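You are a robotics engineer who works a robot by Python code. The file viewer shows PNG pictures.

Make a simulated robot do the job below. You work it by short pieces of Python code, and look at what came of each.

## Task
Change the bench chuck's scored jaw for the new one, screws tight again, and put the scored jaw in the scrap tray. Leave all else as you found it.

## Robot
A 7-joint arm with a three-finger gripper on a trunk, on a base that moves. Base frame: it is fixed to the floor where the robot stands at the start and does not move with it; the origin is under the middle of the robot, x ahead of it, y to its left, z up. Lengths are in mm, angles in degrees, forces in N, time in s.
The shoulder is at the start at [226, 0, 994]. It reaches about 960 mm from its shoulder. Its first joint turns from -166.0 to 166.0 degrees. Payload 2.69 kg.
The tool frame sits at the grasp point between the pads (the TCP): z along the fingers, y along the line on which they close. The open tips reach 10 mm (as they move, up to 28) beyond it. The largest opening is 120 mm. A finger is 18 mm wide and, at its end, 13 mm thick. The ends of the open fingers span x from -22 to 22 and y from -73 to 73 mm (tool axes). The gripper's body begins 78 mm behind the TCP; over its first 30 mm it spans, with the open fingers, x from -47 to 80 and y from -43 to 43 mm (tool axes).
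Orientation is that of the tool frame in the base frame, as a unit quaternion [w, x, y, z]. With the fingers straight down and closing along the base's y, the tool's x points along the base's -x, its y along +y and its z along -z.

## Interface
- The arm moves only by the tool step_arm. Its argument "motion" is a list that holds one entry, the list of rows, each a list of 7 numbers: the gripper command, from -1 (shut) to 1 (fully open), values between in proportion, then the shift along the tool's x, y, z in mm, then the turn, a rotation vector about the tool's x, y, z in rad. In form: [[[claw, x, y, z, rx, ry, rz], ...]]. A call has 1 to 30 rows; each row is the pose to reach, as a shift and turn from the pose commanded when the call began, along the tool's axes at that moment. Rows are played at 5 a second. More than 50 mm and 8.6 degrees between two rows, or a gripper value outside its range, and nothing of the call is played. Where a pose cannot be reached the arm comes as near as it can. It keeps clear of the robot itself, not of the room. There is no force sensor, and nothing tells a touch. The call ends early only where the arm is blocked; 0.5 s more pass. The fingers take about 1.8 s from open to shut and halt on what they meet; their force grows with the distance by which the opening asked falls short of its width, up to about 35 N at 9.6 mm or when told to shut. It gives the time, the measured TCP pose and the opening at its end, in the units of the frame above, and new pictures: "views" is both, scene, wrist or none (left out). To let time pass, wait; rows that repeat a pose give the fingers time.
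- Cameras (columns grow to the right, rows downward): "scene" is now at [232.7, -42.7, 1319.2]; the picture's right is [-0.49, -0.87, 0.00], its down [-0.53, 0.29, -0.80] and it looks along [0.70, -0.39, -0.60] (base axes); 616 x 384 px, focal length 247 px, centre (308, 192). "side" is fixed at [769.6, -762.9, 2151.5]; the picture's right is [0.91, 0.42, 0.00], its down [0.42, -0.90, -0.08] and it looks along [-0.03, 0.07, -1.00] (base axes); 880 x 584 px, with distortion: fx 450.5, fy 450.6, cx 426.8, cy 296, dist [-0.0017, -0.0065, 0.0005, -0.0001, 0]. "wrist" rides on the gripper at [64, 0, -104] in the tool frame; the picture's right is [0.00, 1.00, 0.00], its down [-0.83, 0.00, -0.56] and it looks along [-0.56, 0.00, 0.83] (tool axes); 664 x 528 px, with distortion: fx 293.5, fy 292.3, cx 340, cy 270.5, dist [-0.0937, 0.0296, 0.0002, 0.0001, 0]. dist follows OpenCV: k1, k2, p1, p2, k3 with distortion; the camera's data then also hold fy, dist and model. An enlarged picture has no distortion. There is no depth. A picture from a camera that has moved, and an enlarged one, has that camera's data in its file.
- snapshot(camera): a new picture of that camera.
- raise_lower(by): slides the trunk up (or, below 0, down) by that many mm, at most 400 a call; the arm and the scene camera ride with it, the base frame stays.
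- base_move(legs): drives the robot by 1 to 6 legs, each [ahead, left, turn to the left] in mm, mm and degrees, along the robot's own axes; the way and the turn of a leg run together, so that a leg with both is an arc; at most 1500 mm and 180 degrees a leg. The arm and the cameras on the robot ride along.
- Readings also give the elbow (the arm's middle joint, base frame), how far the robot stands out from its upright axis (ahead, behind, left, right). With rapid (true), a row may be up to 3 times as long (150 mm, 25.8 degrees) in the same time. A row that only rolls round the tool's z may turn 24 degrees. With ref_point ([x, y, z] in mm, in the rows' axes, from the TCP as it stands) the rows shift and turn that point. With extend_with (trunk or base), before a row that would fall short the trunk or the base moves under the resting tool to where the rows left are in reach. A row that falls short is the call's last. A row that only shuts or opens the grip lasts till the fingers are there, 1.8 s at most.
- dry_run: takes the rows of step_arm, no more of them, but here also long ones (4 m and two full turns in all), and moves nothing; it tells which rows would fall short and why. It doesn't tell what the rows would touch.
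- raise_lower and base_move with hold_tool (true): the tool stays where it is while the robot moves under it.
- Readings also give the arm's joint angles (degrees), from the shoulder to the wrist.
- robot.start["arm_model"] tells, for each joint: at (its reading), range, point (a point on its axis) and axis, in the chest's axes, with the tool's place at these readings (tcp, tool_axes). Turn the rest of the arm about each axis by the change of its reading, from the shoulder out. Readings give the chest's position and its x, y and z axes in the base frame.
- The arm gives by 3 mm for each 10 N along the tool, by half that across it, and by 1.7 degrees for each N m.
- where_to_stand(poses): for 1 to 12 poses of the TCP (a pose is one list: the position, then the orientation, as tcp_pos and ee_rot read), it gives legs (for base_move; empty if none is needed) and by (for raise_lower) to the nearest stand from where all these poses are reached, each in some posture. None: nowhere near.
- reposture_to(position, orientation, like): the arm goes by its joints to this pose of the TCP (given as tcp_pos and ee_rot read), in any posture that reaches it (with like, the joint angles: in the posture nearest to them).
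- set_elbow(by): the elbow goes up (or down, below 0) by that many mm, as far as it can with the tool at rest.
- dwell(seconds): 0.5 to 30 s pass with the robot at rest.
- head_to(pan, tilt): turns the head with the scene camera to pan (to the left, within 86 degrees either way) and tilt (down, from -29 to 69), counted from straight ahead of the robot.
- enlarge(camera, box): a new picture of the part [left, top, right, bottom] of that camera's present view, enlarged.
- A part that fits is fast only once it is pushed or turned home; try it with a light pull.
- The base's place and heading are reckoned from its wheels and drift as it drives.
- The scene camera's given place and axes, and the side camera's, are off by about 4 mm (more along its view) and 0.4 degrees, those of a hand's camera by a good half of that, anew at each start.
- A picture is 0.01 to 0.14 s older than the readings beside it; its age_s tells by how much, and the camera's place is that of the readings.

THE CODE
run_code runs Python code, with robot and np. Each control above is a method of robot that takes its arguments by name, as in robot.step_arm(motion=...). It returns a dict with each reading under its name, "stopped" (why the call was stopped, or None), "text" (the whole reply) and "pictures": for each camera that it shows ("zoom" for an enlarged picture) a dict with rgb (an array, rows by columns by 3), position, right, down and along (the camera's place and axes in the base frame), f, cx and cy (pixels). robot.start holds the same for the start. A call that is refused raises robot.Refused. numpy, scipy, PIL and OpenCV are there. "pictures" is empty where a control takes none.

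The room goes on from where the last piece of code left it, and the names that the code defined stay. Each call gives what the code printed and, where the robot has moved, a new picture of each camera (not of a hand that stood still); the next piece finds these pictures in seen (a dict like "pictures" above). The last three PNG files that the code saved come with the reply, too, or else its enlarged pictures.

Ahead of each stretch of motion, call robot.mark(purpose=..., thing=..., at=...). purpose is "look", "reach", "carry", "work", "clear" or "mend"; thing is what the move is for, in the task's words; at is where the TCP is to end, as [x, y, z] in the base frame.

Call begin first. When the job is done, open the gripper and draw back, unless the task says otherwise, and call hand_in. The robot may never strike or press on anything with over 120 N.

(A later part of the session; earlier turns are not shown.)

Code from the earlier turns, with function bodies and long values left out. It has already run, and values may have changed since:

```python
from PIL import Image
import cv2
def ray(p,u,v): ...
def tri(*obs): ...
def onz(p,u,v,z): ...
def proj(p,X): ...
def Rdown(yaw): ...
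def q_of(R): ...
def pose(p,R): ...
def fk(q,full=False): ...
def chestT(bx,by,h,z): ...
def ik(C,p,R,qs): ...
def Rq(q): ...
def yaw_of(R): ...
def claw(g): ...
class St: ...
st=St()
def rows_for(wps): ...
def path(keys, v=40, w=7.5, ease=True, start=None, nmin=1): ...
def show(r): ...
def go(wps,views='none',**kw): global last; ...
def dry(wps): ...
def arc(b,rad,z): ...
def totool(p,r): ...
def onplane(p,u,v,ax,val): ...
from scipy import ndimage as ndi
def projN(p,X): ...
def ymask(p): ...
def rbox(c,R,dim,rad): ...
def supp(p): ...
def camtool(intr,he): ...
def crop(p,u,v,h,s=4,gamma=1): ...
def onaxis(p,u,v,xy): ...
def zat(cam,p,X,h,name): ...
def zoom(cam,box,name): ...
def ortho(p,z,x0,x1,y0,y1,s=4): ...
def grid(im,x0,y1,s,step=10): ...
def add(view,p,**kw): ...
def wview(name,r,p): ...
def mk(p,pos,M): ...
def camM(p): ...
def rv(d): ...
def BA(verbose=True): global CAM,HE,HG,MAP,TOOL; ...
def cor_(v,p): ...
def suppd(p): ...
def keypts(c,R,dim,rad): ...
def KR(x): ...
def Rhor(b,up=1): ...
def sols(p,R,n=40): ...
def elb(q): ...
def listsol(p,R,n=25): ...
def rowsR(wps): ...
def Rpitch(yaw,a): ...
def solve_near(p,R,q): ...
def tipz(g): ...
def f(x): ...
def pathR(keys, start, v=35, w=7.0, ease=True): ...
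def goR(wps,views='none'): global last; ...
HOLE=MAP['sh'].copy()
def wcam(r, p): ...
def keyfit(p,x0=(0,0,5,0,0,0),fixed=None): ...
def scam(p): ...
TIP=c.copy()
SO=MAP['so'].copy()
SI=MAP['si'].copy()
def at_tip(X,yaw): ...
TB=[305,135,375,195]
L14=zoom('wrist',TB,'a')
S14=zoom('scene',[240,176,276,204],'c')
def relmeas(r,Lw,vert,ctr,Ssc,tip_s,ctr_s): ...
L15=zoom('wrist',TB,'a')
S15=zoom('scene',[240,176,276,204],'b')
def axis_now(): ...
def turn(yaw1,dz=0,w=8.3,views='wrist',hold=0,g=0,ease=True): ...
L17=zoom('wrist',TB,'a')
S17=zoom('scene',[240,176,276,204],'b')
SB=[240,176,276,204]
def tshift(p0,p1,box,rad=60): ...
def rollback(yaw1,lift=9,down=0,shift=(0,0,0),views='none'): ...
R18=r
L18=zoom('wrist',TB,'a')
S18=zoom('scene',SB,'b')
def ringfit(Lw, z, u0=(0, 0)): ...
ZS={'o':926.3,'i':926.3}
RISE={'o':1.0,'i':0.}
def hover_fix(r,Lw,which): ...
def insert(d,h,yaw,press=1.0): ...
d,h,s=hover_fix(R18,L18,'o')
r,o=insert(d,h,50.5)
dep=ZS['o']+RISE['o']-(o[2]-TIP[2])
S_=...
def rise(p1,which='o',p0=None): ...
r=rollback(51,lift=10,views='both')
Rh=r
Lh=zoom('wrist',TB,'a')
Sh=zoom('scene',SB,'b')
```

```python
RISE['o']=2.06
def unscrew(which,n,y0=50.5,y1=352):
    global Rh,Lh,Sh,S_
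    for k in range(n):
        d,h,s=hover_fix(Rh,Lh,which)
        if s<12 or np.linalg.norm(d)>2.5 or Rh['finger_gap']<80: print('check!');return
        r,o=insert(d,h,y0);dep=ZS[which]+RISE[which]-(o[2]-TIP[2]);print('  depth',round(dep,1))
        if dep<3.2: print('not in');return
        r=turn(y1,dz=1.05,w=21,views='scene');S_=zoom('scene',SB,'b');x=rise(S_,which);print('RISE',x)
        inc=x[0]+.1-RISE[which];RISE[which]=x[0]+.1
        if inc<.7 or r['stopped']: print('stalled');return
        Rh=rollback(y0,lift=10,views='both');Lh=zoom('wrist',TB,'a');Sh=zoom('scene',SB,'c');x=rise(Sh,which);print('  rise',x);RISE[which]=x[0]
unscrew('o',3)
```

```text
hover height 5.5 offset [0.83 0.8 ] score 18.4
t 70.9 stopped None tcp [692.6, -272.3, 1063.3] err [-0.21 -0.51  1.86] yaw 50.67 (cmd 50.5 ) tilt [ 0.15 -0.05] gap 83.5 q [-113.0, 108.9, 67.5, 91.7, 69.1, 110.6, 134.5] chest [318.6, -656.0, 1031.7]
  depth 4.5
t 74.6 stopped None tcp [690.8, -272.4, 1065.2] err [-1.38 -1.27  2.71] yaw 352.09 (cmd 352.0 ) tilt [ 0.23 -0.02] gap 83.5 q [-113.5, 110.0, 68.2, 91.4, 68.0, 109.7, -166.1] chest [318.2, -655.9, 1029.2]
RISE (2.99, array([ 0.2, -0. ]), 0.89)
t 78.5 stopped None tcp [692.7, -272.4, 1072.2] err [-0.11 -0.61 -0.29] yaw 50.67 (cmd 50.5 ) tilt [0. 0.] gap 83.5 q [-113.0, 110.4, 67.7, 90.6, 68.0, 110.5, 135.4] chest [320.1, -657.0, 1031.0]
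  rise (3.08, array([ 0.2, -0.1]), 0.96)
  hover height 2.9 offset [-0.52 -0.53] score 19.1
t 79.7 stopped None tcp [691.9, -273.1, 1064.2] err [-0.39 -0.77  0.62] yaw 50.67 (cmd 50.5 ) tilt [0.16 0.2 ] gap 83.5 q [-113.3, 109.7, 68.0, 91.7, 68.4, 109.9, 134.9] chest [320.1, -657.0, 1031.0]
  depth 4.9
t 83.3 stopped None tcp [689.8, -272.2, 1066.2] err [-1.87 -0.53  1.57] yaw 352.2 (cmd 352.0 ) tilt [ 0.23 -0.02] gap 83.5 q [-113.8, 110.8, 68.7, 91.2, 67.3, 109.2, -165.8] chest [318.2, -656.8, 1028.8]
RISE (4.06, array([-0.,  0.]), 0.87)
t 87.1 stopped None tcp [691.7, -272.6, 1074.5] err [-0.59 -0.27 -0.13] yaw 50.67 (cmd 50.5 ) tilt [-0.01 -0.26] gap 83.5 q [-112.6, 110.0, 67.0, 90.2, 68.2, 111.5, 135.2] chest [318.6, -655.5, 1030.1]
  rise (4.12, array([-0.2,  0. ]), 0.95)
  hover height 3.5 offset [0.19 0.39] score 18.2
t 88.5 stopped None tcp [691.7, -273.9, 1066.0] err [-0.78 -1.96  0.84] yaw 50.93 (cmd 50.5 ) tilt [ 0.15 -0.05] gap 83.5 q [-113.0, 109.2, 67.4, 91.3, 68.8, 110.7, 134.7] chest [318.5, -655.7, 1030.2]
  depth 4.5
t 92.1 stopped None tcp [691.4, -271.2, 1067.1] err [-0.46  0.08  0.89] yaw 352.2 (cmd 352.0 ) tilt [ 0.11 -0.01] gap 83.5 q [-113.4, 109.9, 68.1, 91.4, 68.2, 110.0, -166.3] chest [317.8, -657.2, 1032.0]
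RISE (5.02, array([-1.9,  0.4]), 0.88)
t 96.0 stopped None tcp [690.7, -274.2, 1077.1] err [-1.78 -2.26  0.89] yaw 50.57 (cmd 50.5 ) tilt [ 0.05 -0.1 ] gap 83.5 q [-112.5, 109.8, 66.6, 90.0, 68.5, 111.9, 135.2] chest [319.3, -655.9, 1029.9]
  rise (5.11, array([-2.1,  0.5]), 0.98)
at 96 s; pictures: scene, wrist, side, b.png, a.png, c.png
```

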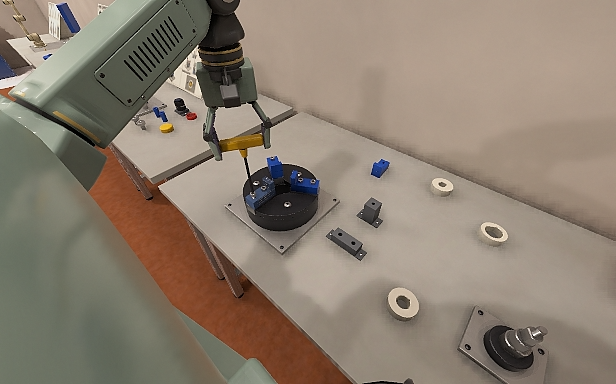

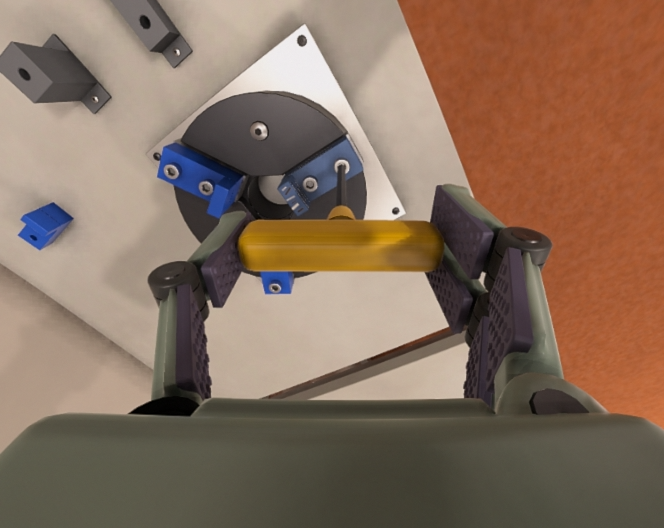

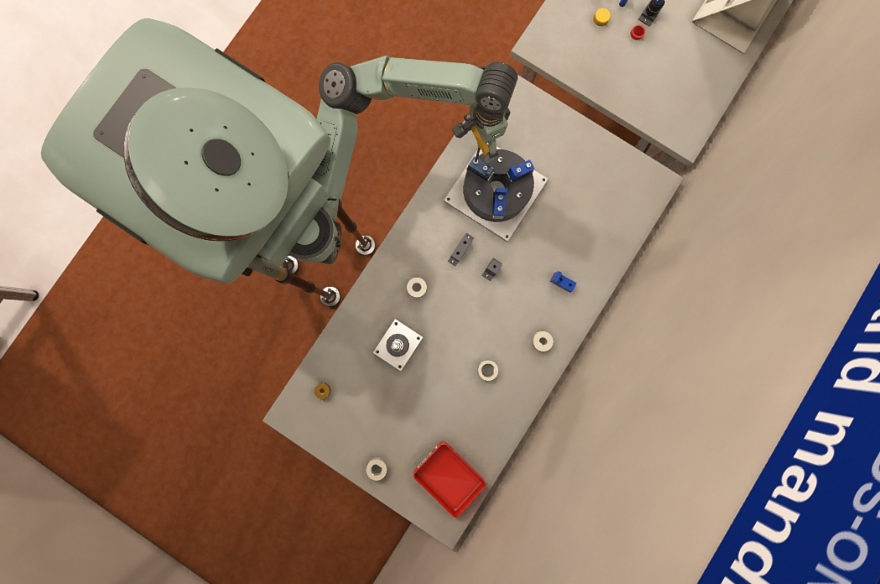

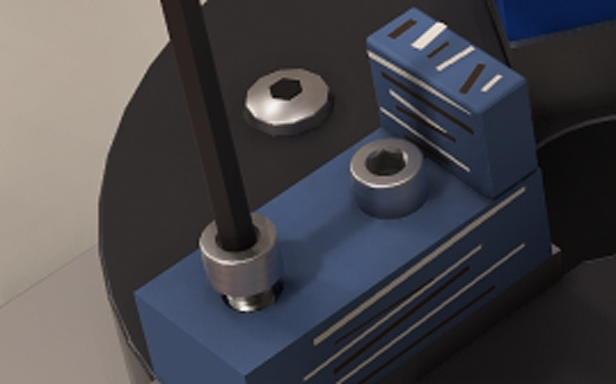

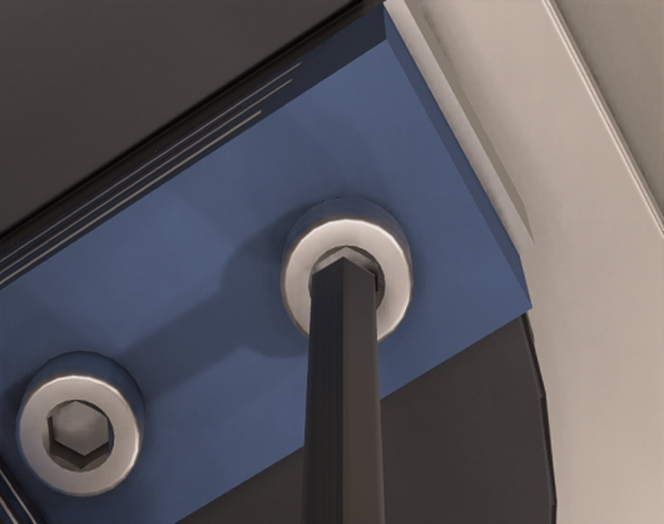

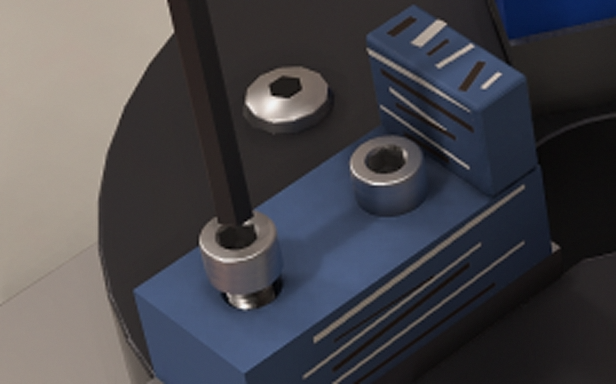

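```python
d,h,s=hover_fix(Rh,Lh,'o')
r,o=insert(d,h,50.5,press=.5);print('depth',ZS['o']+RISE['o']-(o[2]-TIP[2]))
r=turn(232,dz=.6,w=21,views='scene');S_=zoom('scene',SB,'b');print(rise(S_))
```

```text
hover height 5.9 offset [0.12 0.55] score 18.2
t 97.4 stopped None tcp [691.0, -272.9, 1067.0] err [-1.6  -1.51  2.17] yaw 50.67 (cmd 50.5 ) tilt [0.1  0.05] gap 83.5 q [-113.5, 110.6, 68.4, 91.0, 67.6, 109.6, 135.6] chest [319.6, -655.6, 1029.2]
depth 4.184119279318452
t 99.8 stopped None tcp [692.0, -270.7, 1067.1] err [-1.13 -1.1   1.67] yaw 232.1 (cmd 232.0 ) tilt [-0.05  0.1 ] gap 83.5 q [-113.5, 111.3, 69.5, 90.8, 67.2, 108.9, -45.4] chest [318.8, -656.3, 1031.1]
(5.23, array([-1. ,  0.2]), 0.92)
at 100 s; pictures: scene, wrist, side, b.png
```

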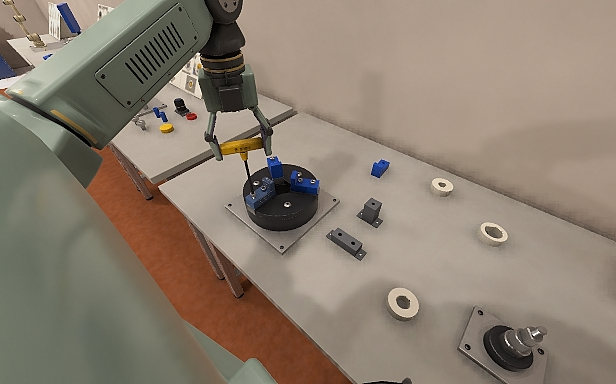

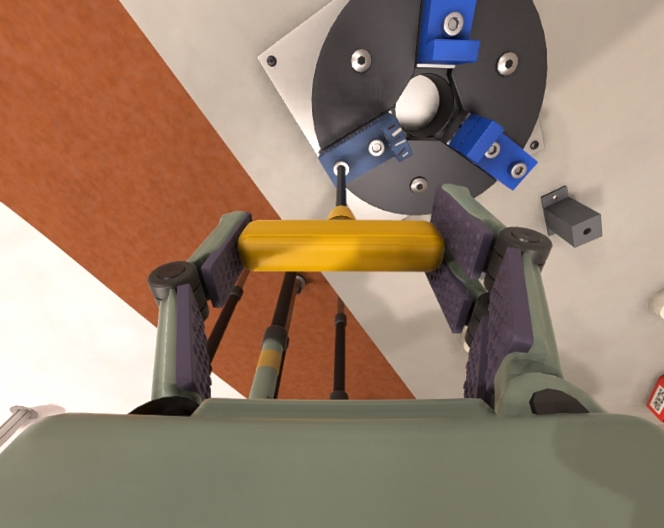

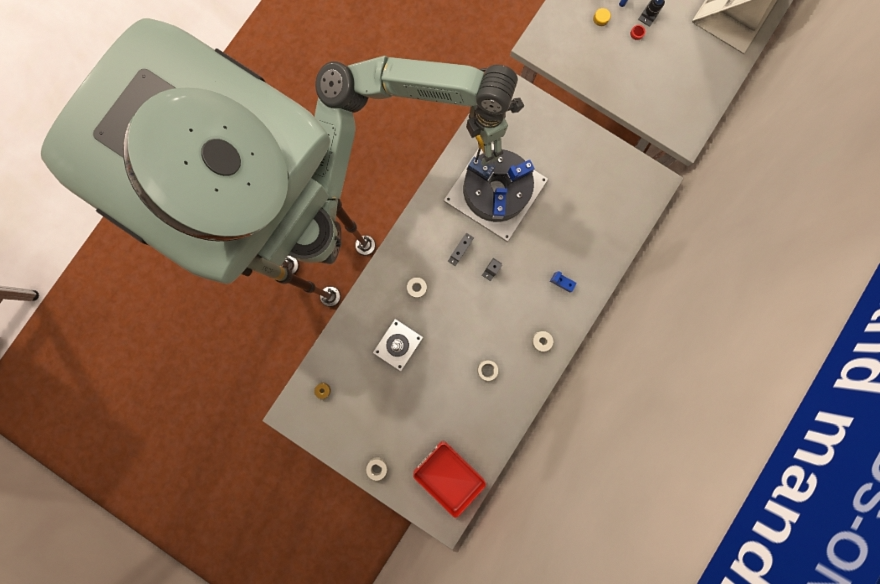

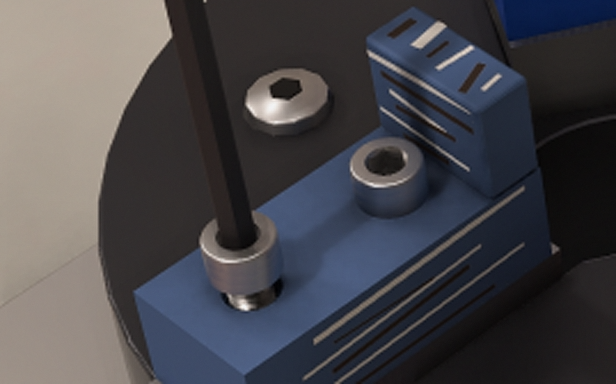

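```python
robot.mark(purpose='work',thing='inner screw',at=[724.4,-276.7,1061])
A=axis_now();print(A)
tgt=np.array([723.84+.6,-276.98+.6,926.3+5.5])
W=[(at_tip(A+[0,0,d],232),232,0) for d in (5,11)]
n=11;wt=np.ones(n);wt[0]=.5;wt[-1]=.5;t=np.cumsum(wt)/wt.sum()
for a in t:
    X=(A+[0,0,11])*(1-a)+a*tgt;X[2]=A[2]+11+(tgt[2]-A[2]-11)*max(0,(a-.5)*2);y=232-180*a;W.append((at_tip(X,y),y,0))
try: Rh=go(W,views='both')
except robot.Refused as e:
    print(e);Rh=go(path([(at_tip(A+[0,0,11],232),232,0)],v=6)+path([(at_tip((A+tgt)/2+[0,0,8],142),142,0),(at_tip(tgt,52),52,0)],w=8.3,start=(at_tip(A+[0,0,11],232),232,0)),views='both')
Lh=zoom('wrist',TB,'a');Sh=zoom('scene',SB,'b');print(rise(Sh,'o',S14) if 0 else '');Lo=zoom('wrist',[335,120,405,180],'c')
```

```text
[ 692.88 -270.5   925.43]
row 4 steps farther than a row can; nothing moved
t 105.3 stopped None tcp [723.7, -278.0, 1070.8] err [-0.49 -0.72 -1.  ] yaw 52.1 (cmd 52.0 ) tilt [-0.1   0.21] gap 83.5 q [-108.0, 110.5, 69.0, 87.6, 69.2, 110.5, 132.4] chest [319.0, -656.0, 1030.7]
at 105 s; pictures: scene, wrist, side, a.png, b.png, c.png
```

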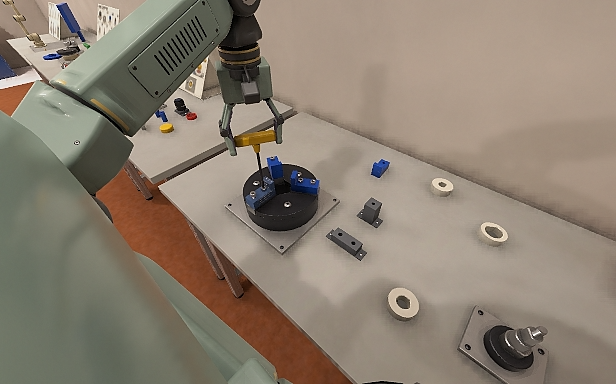

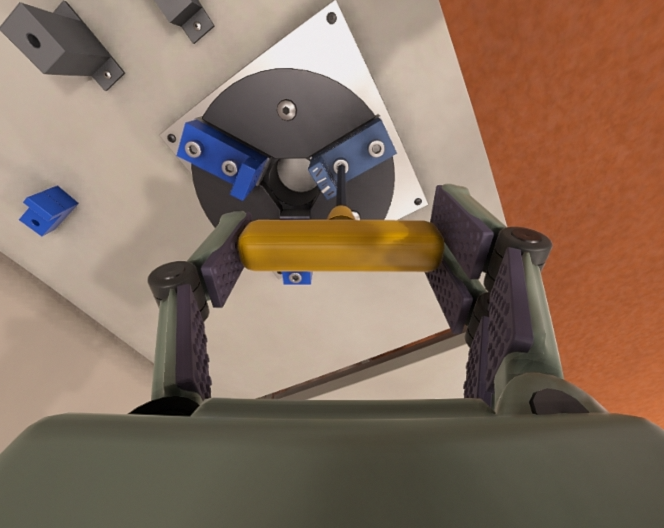

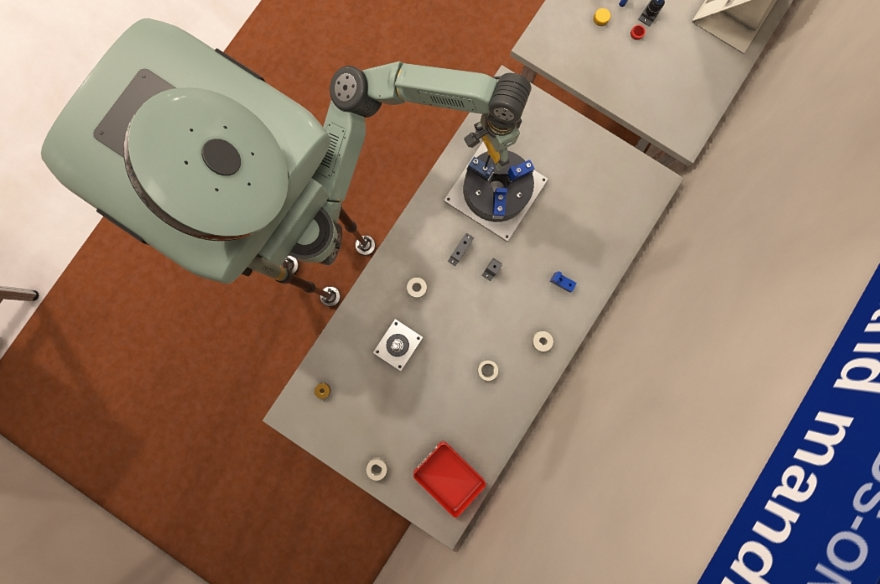

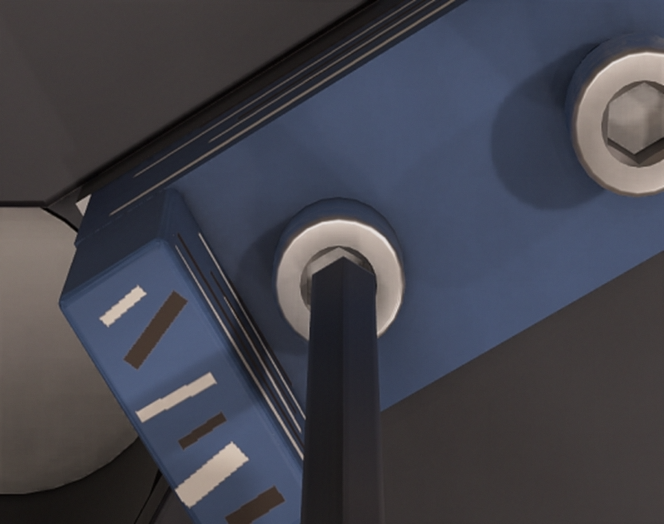

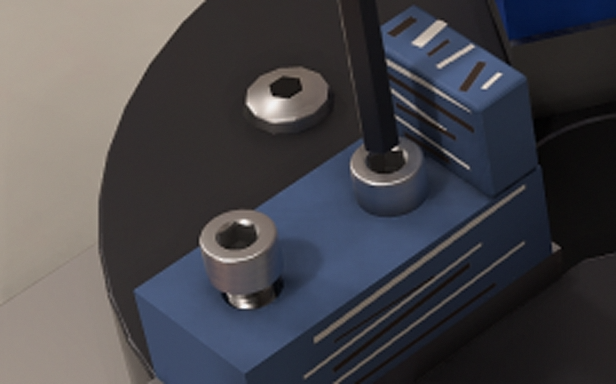

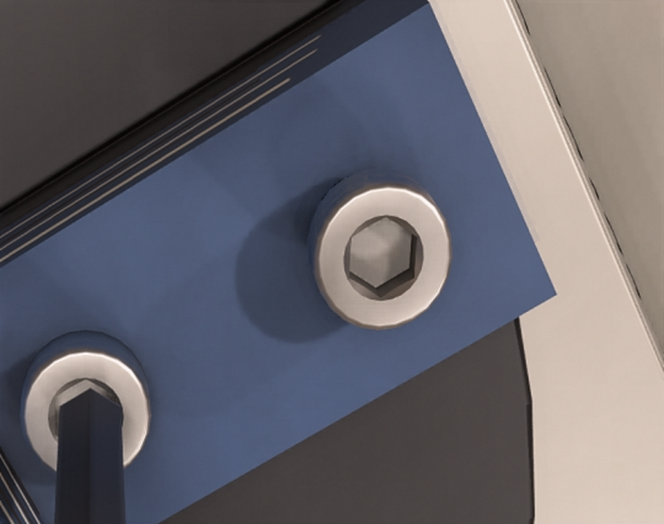

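```python
def rise(p1,which='o',p0=None,refb=None):
    p0=p0 or S14;X=SO if which=='o' else SI
    ref,c0=tshift(p0,p1,refb or ((395,28,530,110) if which=='o' else (240,58,305,135)),22)
    box=(203,255,284,285) if which=='o' else (346,158,423,188)
    d,c=tshift(p0,p1,box);s=scam(p0);e=proj(s,X+[0,0,1])-proj(s,X);dz=(d-ref)@e/(e@e)
    return round(float(dz),2),np.round(d-ref-dz*e,1),round(float(c),2)
print(rise(Sh,'o',refb=(240,58,305,135)),rise(Sh,'i'))
l,o,Rm=wcam(Rh,Lo);s=scam(Sh)
a=tri((l,382,257),(s,236,235));b_=tri((l,86,412),(s,385,160));print(a,b_,a[0]-b_[0],np.linalg.norm((a[0]-b_[0])[:2]))
d,h,s=hover_fix(Rh,Lh,'i')
r,o=insert(d,h,52);dep=ZS['i']-(o[2]-TIP[2]);print('depth',dep)
if dep>3.4:
    A=axis_now();ys=[54,57,61,66,72,80,92]+list(np.linspace(110,336,12))+[345]
    r=go([(at_tip(A+[0,0,(y-52)/293*1.0],y),y,0) for y in ys],views='both');S_=zoom('scene',SB,'b');print(rise(S_,'i'));L_=zoom('wrist',TB,'a')
```

```text
(5.06, array([-2. ,  0.5]), 0.99) (-0.12, array([ 0.1, -0. ]), 0.97)
(array([ 692.81, -271.63,  929.98]), array([0.27, 0.27])) (array([ 724.4 , -276.72,  925.45]), array([0.19, 0.19])) [-31.59   5.09   4.53] 31.998253648069635
  hover height 4.3 offset [ 0.57 -0.22] score 18.2
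t 106.5 stopped None tcp [722.9, -277.5, 1061.4] err [-1.85 -0.01 -0.1 ] yaw 52.21 (cmd 52.0 ) tilt [0.   0.26] gap 83.5 q [-108.2, 109.7, 69.4, 88.7, 69.7, 109.8, 131.8] chest [318.8, -656.1, 1030.7]
depth 4.340538438200383
t 110.9 stopped None tcp [722.0, -277.0, 1063.6] err [-2.08 -0.29  1.1 ] yaw 345.07 (cmd 345.0 ) tilt [-0.1   0.13] gap 83.5 q [-108.6, 110.9, 70.5, 88.4, 68.5, 108.9, -160.4] chest [318.8, -655.8, 1030.9]
(0.7, array([ 0.4, -0.1]), 0.86)
at 111 s; pictures: scene, wrist, side, b.png, a.png
```

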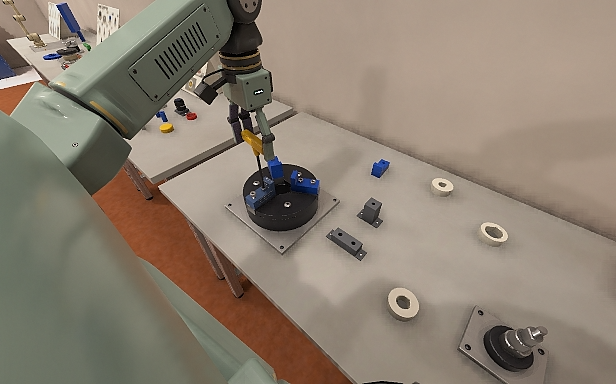

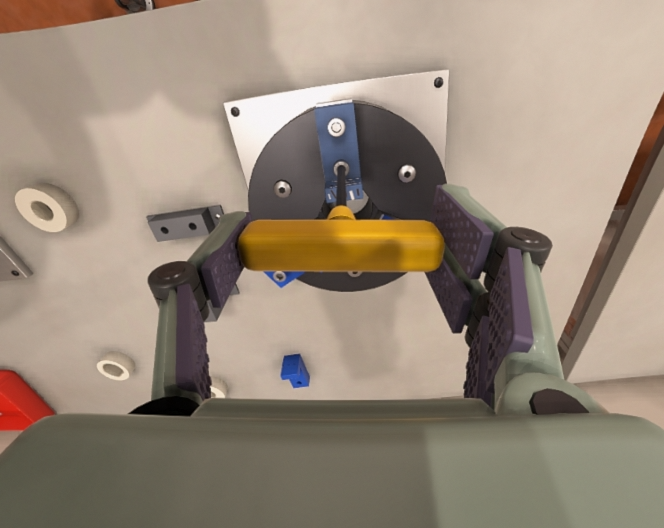

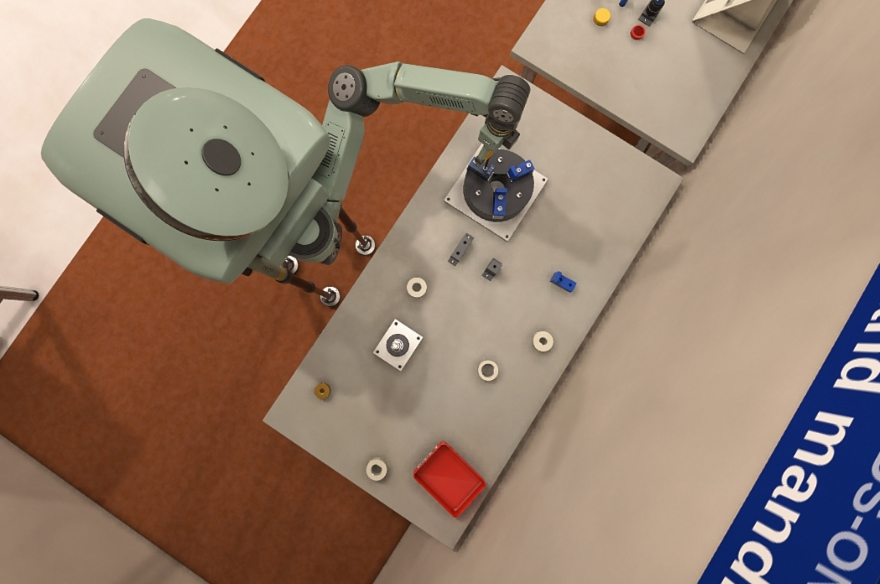

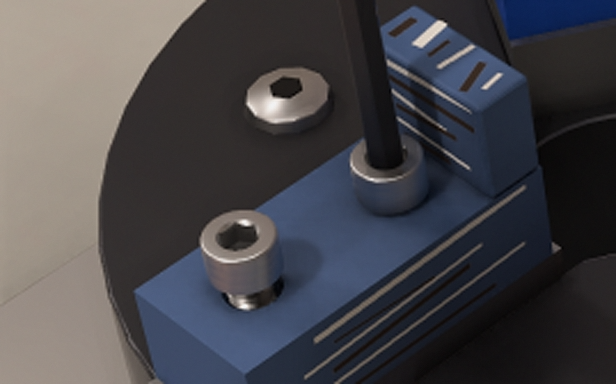

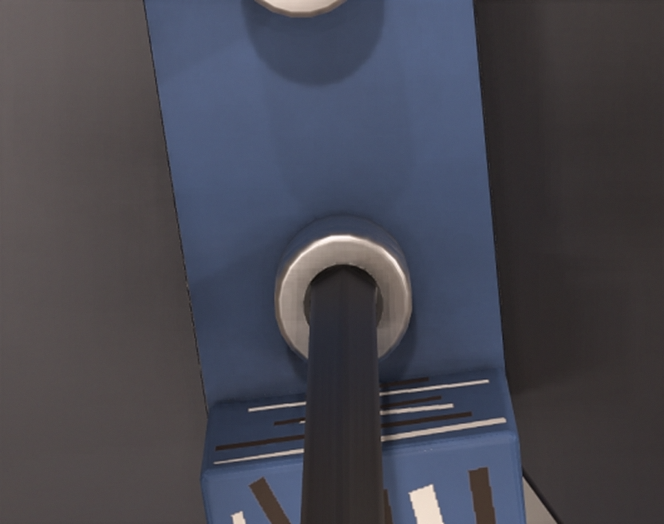

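```python
Rh=rollback(43.5,lift=10,views='both');Lh=zoom('wrist',TB,'a');Sh=zoom('scene',SB,'c');x=rise(Sh,'i');print(x);RISE['i']=x[0]+.1
ZS['i']=926.0
def unscrew(which,n,y0,y1,back_last=True):
    global Rh,Lh,Sh,S_
    for k in range(n):
        d,h,s=hover_fix(Rh,Lh,which)
        if s<12 or np.linalg.norm(d)>2.5 or Rh['finger_gap']<80: print('check!');return
        r,o=insert(d,h,y0);dep=ZS[which]+RISE[which]-(o[2]-TIP[2]);print('  depth',round(dep,1))
        if dep<3.2: print('not in');return
        r=turn(y1,dz=1.05,w=21,views='scene');S_=zoom('scene',SB,'b');x=rise(S_,which);print('RISE',x)
        inc=x[0]+.25-RISE[which];RISE[which]=x[0]+.25
        if inc<.6 or r['stopped']: print('stalled');return
        if k==n-1 and not back_last: return
        Rh=rollback(y1-301.5,lift=10,views='both');Lh=zoom('wrist',TB,'a');Sh=zoom('scene',SB,'c');x=rise(Sh,which);print('  rise',x);RISE[which]=x[0]+.1
unscrew('i',3,43.5,345)
```

```text
t 114.7 stopped None tcp [723.9, -278.4, 1071.9] err [-0.73 -0.96 -0.6 ] yaw 43.43 (cmd 43.5 ) tilt [0.21 0.08] gap 83.5 q [-107.5, 109.5, 67.7, 87.4, 69.9, 111.7, 140.5] chest [318.1, -656.2, 1029.3]
(1.01, array([ 0.1, -0. ]), 0.96)
  hover height 5.1 offset [-0.45  1.2 ] score 17.3
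t 115.9 stopped None tcp [724.1, -278.8, 1063.8] err [-0.08 -2.56  2.36] yaw 43.69 (cmd 43.5 ) tilt [0.11 0.04] gap 83.5 q [-108.9, 111.7, 71.0, 88.2, 67.7, 108.2, 141.4] chest [318.1, -656.3, 1028.9]
  depth 3.9
t 119.7 stopped None tcp [723.3, -276.5, 1064.0] err [-0.33 -0.99  1.51] yaw 345.3 (cmd 345.0 ) tilt [-0.01 -0.11] gap 83.5 q [-108.9, 112.2, 71.4, 87.9, 67.3, 108.0, -159.8] chest [318.0, -656.4, 1029.0]
RISE (2.02, array([-0.,  0.]), 0.87)
t 123.7 stopped None tcp [723.9, -277.8, 1073.6] err [-0.28 -1.56  1.11] yaw 43.69 (cmd 43.5 ) tilt [ 0.15 -0.06] gap 83.5 q [-107.8, 110.3, 68.6, 87.2, 69.3, 110.9, 140.8] chest [318.0, -655.5, 1029.9]
  rise (1.92, array([-0.1,  0. ]), 0.94)
  hover height 5.2 offset [ 0.19 -0.34] score 19.1
t 124.9 stopped None tcp [723.0, -277.3, 1063.1] err [-1.36 -0.71  1.83] yaw 43.94 (cmd 43.5 ) tilt [0.21 0.09] gap 83.5 q [-108.2, 109.5, 69.0, 88.4, 69.8, 110.2, 140.3] chest [317.8, -655.5, 1030.0]
  depth 4.5
t 128.5 stopped None tcp [723.2, -277.4, 1064.8] err [-0.62 -1.54  2.48] yaw 344.94 (cmd 345.0 ) tilt [0.14 0.21] gap 83.5 q [-109.1, 112.2, 71.3, 88.1, 67.4, 107.9, -159.6] chest [318.8, -655.8, 1029.2]
RISE (3.02, array([ 0.3, -0. ]), 0.86)
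t 132.2 stopped None tcp [724.6, -278.0, 1071.8] err [ 0.24 -1.41 -0.52] yaw 43.69 (cmd 43.5 ) tilt [-0.11 -0.04] gap 83.5 q [-107.8, 110.5, 68.9, 87.2, 69.0, 110.8, 141.0] chest [319.2, -655.5, 1029.5]
  rise (2.94, array([ 0.3, -0.1]), 0.94)
  hover height 3.0 offset [-0.16  0.43] score 19.7
t 133.4 stopped None tcp [723.2, -277.9, 1064.2] err [-1.01 -1.74  0.89] yaw 43.79 (cmd 43.5 ) tilt [0.11 0.04] gap 83.5 q [-108.1, 109.9, 69.2, 88.1, 69.5, 110.1, 140.5] chest [319.0, -655.6, 1029.7]
  depth 3.9
t 137.0 stopped None tcp [723.2, -276.2, 1064.8] err [-0.46 -0.77  0.44] yaw 345.07 (cmd 345.0 ) tilt [0.14 0.21] gap 83.5 q [-108.7, 111.1, 70.3, 88.1, 68.3, 108.9, -160.2] chest [318.5, -656.6, 1030.1]
RISE (4.01, array([-0.3,  0.1]), 0.85)
t 140.8 stopped None tcp [722.8, -278.6, 1073.7] err [-1.41 -2.44 -0.66] yaw 43.54 (cmd 43.5 ) tilt [-0.11 -0.04] gap 83.5 q [-107.3, 109.9, 68.0, 86.7, 69.7, 111.9, 140.8] chest [319.0, -655.5, 1029.9]
  rise (4.16, array([ 0.2, -0. ]), 0.94)
at 141 s; pictures: scene, wrist, side, b.png, a.png, c.png
```

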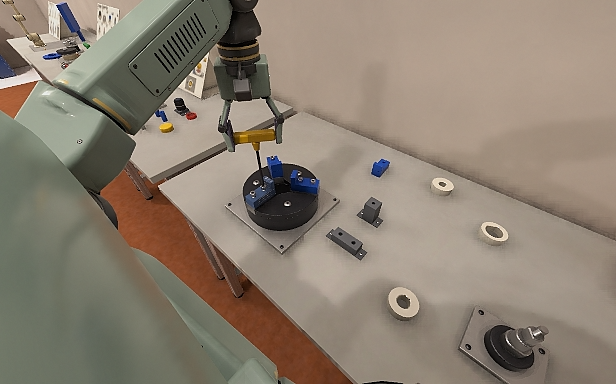

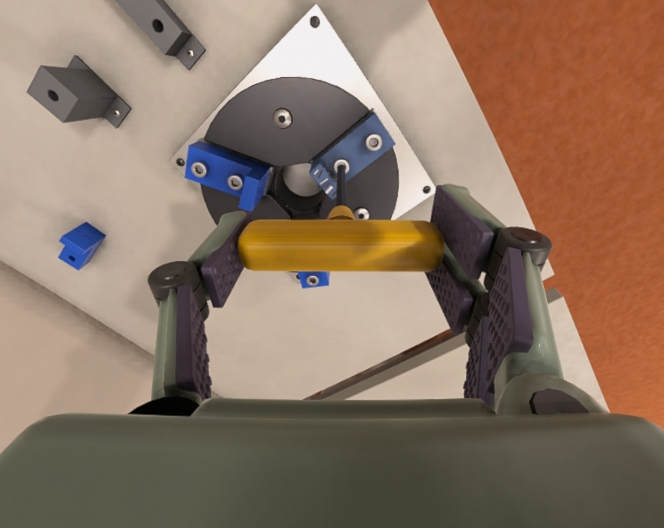

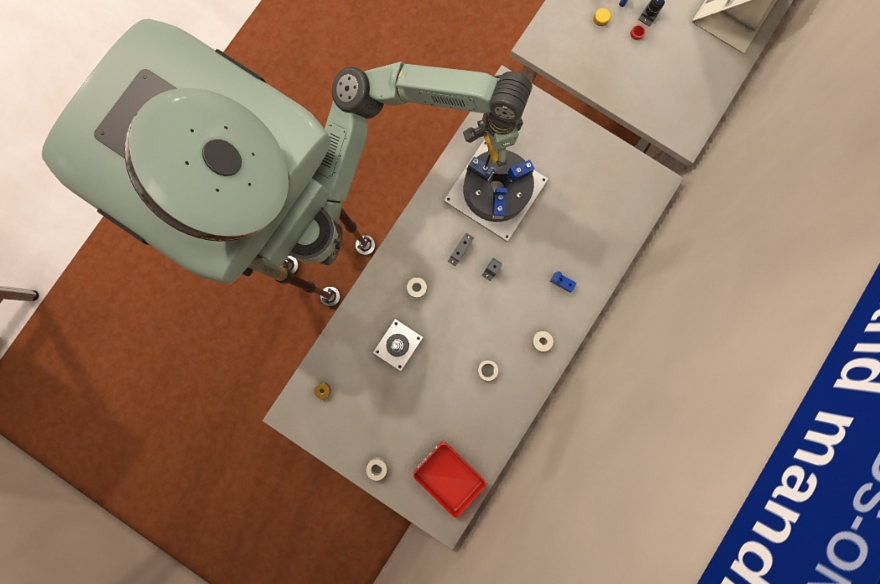

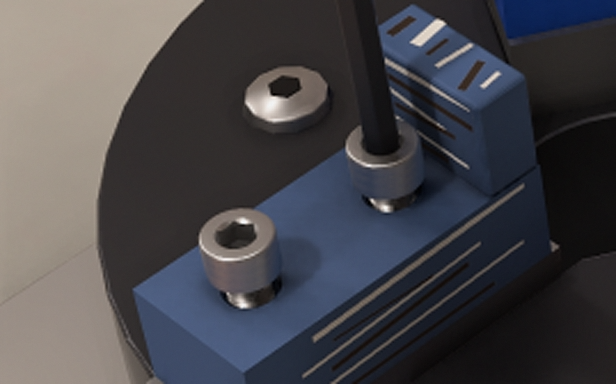

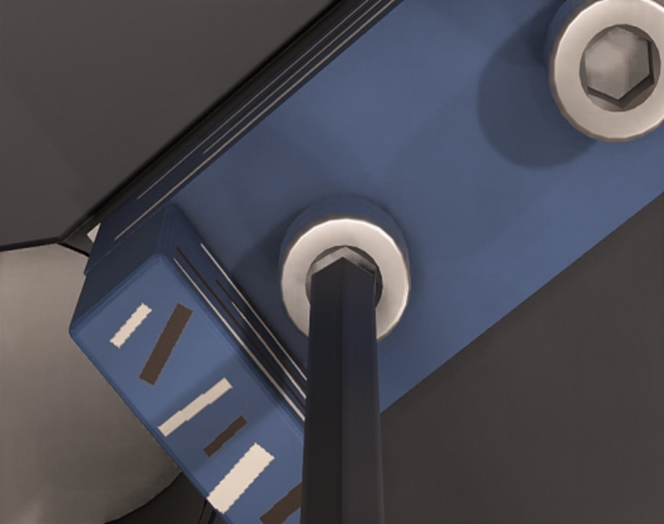

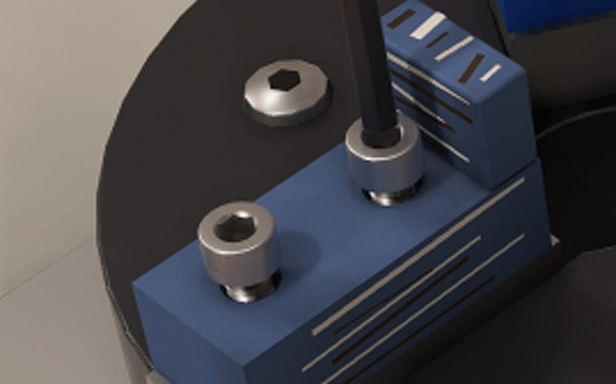

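```python
unscrew('i',1,43.5,353,back_last=False)
L_=zoom('wrist',TB,'a')
```

```text
hover height 3.7 offset [ 0.03 -0.06] score 19.4
t 142.1 stopped None tcp [723.2, -277.5, 1066.9] err [-1.03 -1.28  2.24] yaw 43.9 (cmd 43.5 ) tilt [0.11 0.04] gap 83.5 q [-107.7, 109.2, 68.3, 87.9, 70.2, 111.1, 140.2] chest [319.0, -655.5, 1029.9]
  depth 3.9
t 145.7 stopped None tcp [722.5, -276.9, 1067.0] err [-1.22 -1.29  1.29] yaw 353.23 (cmd 353.0 ) tilt [ 0.11 -0.01] gap 83.5 q [-108.4, 110.7, 69.7, 87.8, 68.7, 109.6, -168.5] chest [318.6, -656.1, 1030.0]
RISE (4.97, array([-2.2,  0.4]), 0.89)
at 146 s; pictures: scene, wrist, side, b.png, a.png
```

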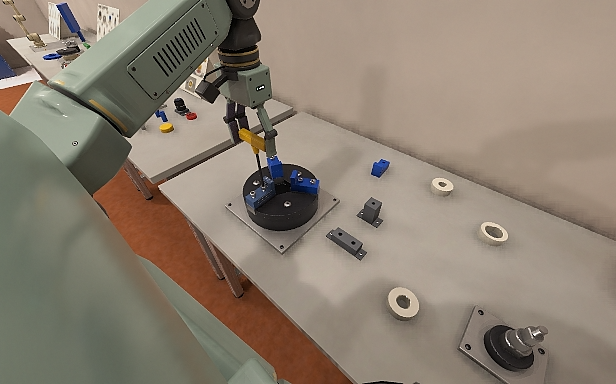

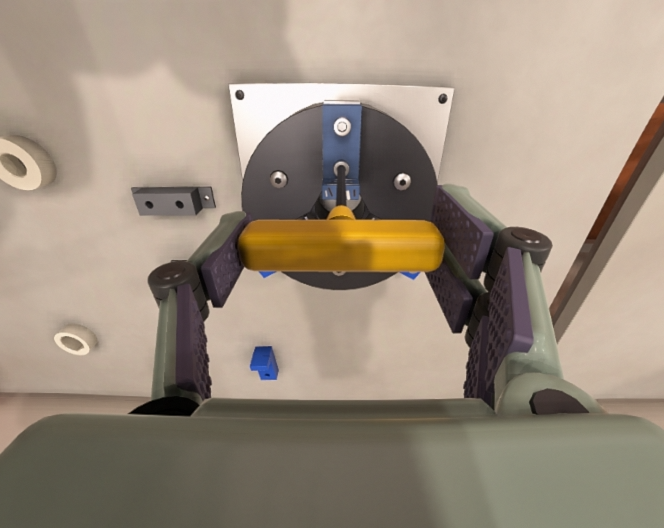

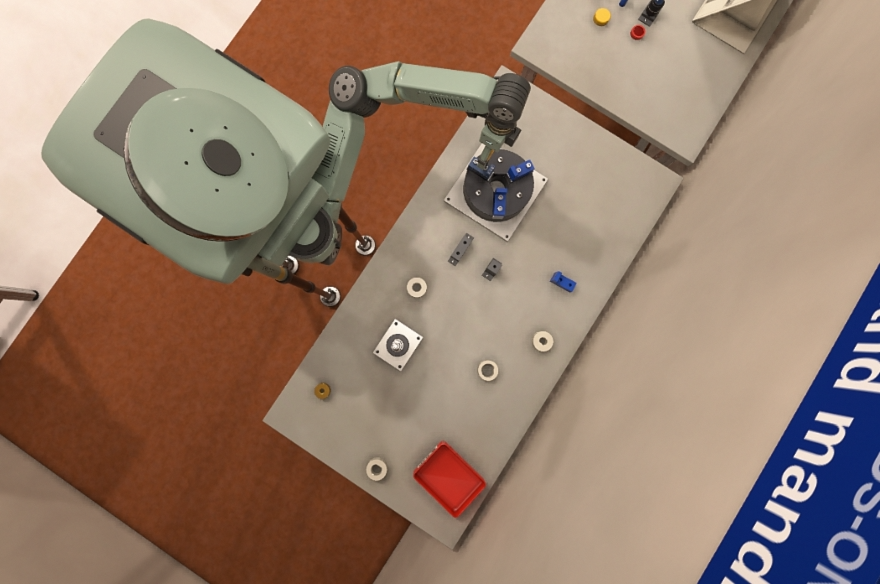

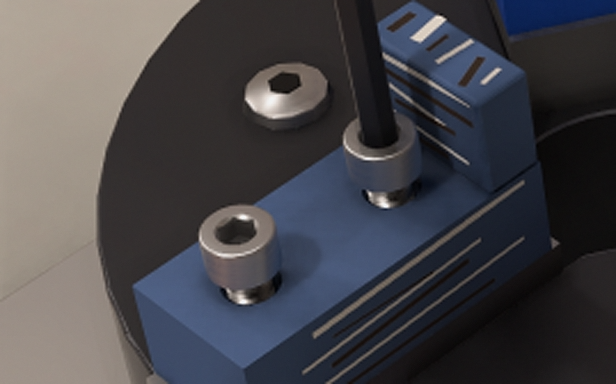

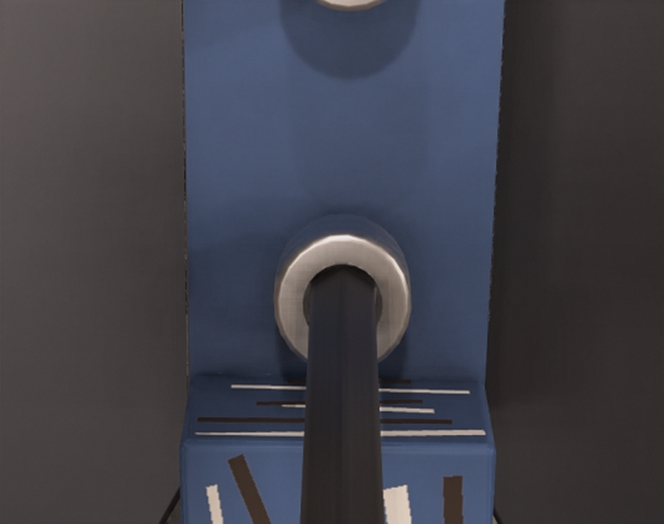

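```python
robot.mark(purpose='carry',thing='hex key',at=[868,-509,963])
p0=st.p.copy();hv=at_tip(HOLE+[0.5,0.7,9],172)
W=[(p0+[0,0,d],353,0) for d in (4,10,18)]+path([(p0+[0,-3,33],345,0),([770,-400,1096],262,0),([850,-495,1060],190,0),(hv+[0,0,12],174,0),(hv,172,0)],v=35,w=8.2,start=(p0+[0,0,18],353,0));print(len(W))
r=go(W,views='both');Rk=r
Lk=zoom('wrist',TB,'a');Sk=zoom('scene',[358,188,390,220],'b');S_=zoom('scene',SB,'c')
```

```text
28
t 151.7 stopped None tcp [869.4, -508.5, 1027.6] err [ 0.35 -0.65  0.42] yaw 172.32 (cmd 172.0 ) tilt [ 0. -0.] gap 83.5 q [-79.4, 107.5, 70.5, 96.4, 69.6, 106.5, -23.5] chest [318.8, -656.2, 1029.6]
at 152 s; pictures: scene, wrist, side, a.png, b.png, c.png
```

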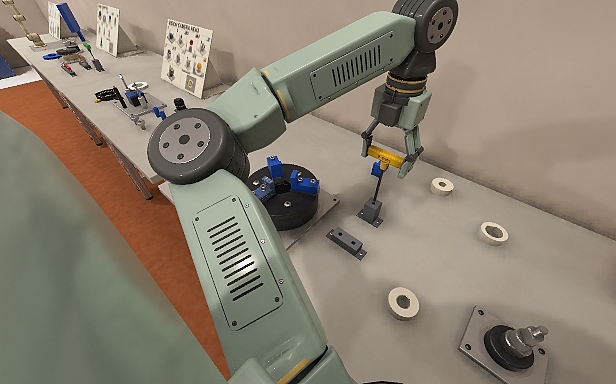

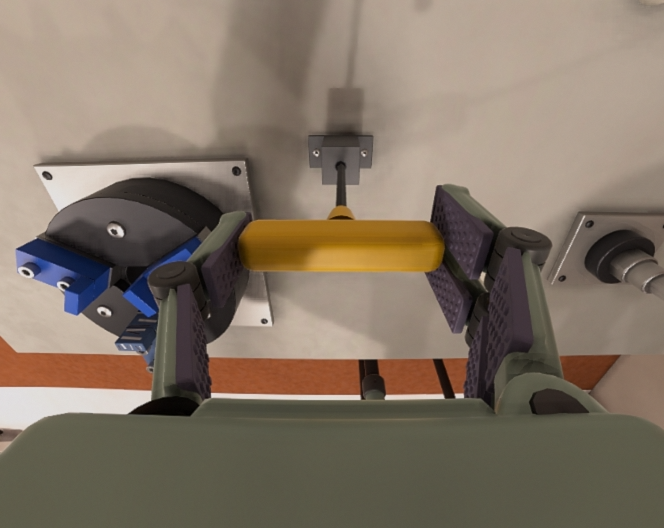

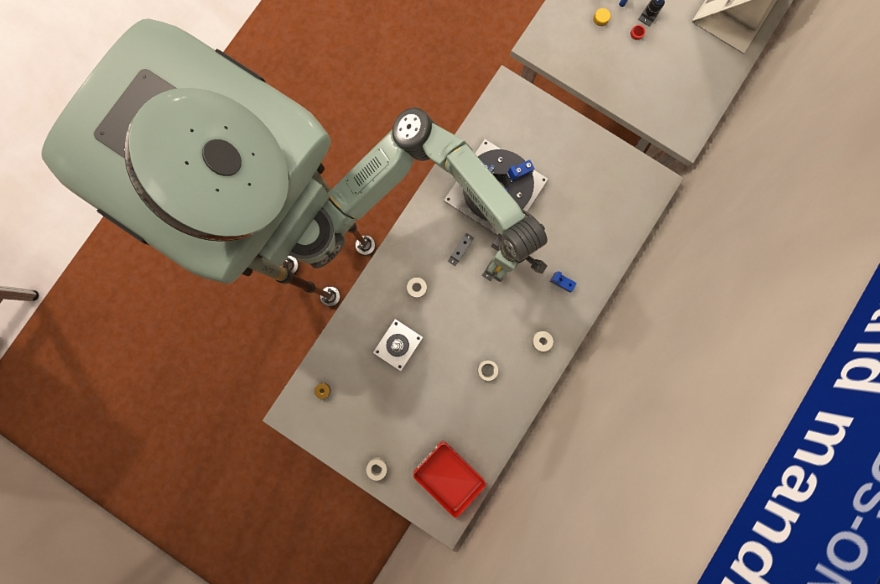

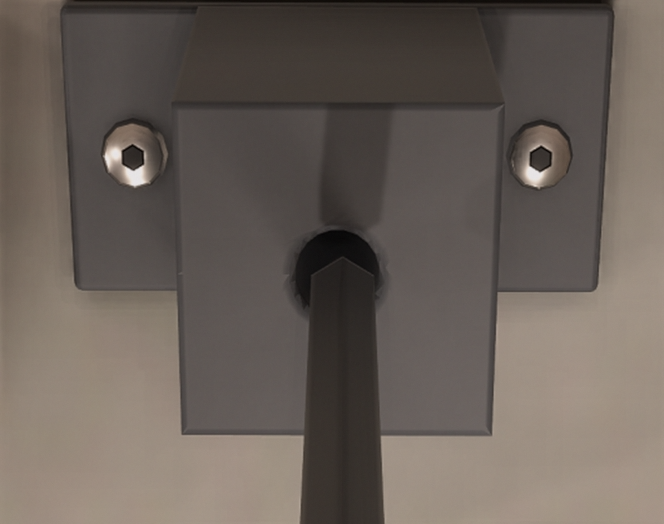

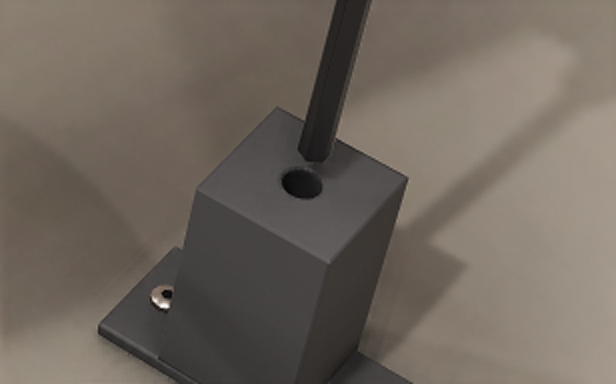

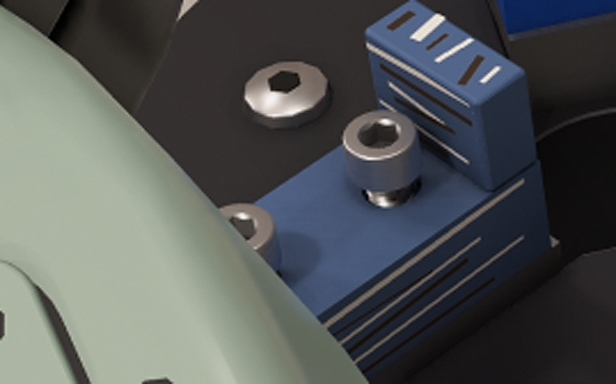

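```python
def hole_fix(r,Lw,uv,ztop,ref):
    l,o,Rm=wcam(r,Lw);c=onplane(camtool(Lw,HE),*uv,2,o[2]-ztop);d=Rm@np.r_[c[:2]-ref[:2],0];d[2]=0
    print('hole in tool',c,'offset',d,'tool',o);return d,o
d,o=hole_fix(Rk,Lk,(336,274),HOLE[2],TIP)
p1=st.p+d;D=o[2]-963.0
r=go([(p1-[0,0,x],172,0) for x in (3,7,12,22,36,50,D-5,D-1.5,D)],views='wrist');Lk2=zoom('wrist',[215,130,470,335],'c')
KEYSET=st.p.copy();print(KEYSET,wcam(r,Lk2)[1])
assert np.abs(np.array(r['tcp_pos'])-st.p).max()<3
robot.mark(purpose='clear',thing='hex key',at=[868,-508,1005])
r=go([(KEYSET,172,100),(KEYSET+[0,0,12],172,100),(KEYSET+[0,0,32],172,100)])
SO=np.array([692.3,-272.2,931.2]);SI=np.array([724.0,-276.8,931.2])
robot.mark(purpose='reach',thing='outer screw',at=[692.3,-272.2,951])
hv=np.r_[SO[:2]+[.7,.9],973]
r=go(path([(KEYSET+[-12,15,52],172,92),([730,-325,1005],172,35),(hv+[2,-3,14],172,28),(hv,172,26)],v=40),views='both');Ra=r
La=zoom('wrist',[280,150,400,250],'a');Sa=zoom('scene',[235,160,285,205],'b')
```

```text
hole in tool [ -1.32  -0.48 149.47] offset [-0.34  0.89  0.  ] tool [ 868.88 -509.73 1027.65]
t 153.6 stopped None tcp [867.1, -507.3, 963.9] err [-1.61 -0.34  1.37] yaw 172.32 (cmd 172.0 ) tilt [ 0. -0.] gap 83.5 q [-81.7, 105.7, 77.3, 102.0, 71.8, 98.7, -24.0] chest [319.9, -656.2, 1027.5]
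[ 868.71 -506.96  962.53] [ 867.71 -507.74  963.  ]
t 155.0 stopped None tcp [867.7, -507.7, 994.2] err [-1.01 -0.74 -0.33] yaw 172.2 (cmd 172.0 ) tilt [-0.01 -0.11] gap 99.5 q [-81.2, 108.0, 74.9, 99.4, 69.4, 101.2, -23.1] chest [319.9, -656.2, 1027.5]
t 157.9 stopped None tcp [691.2, -273.7, 972.2] err [-1.8 -2.4 -0.8] yaw 172.2 (cmd 172.0 ) tilt [ 0.1  -0.24] gap 26.7 q [-116.4, 105.1, 75.8, 100.4, 72.1, 100.5, 12.0] chest [319.9, -656.2, 1027.7]
at 158 s; pictures: scene, wrist, side, c.png, a.png, b.png
```

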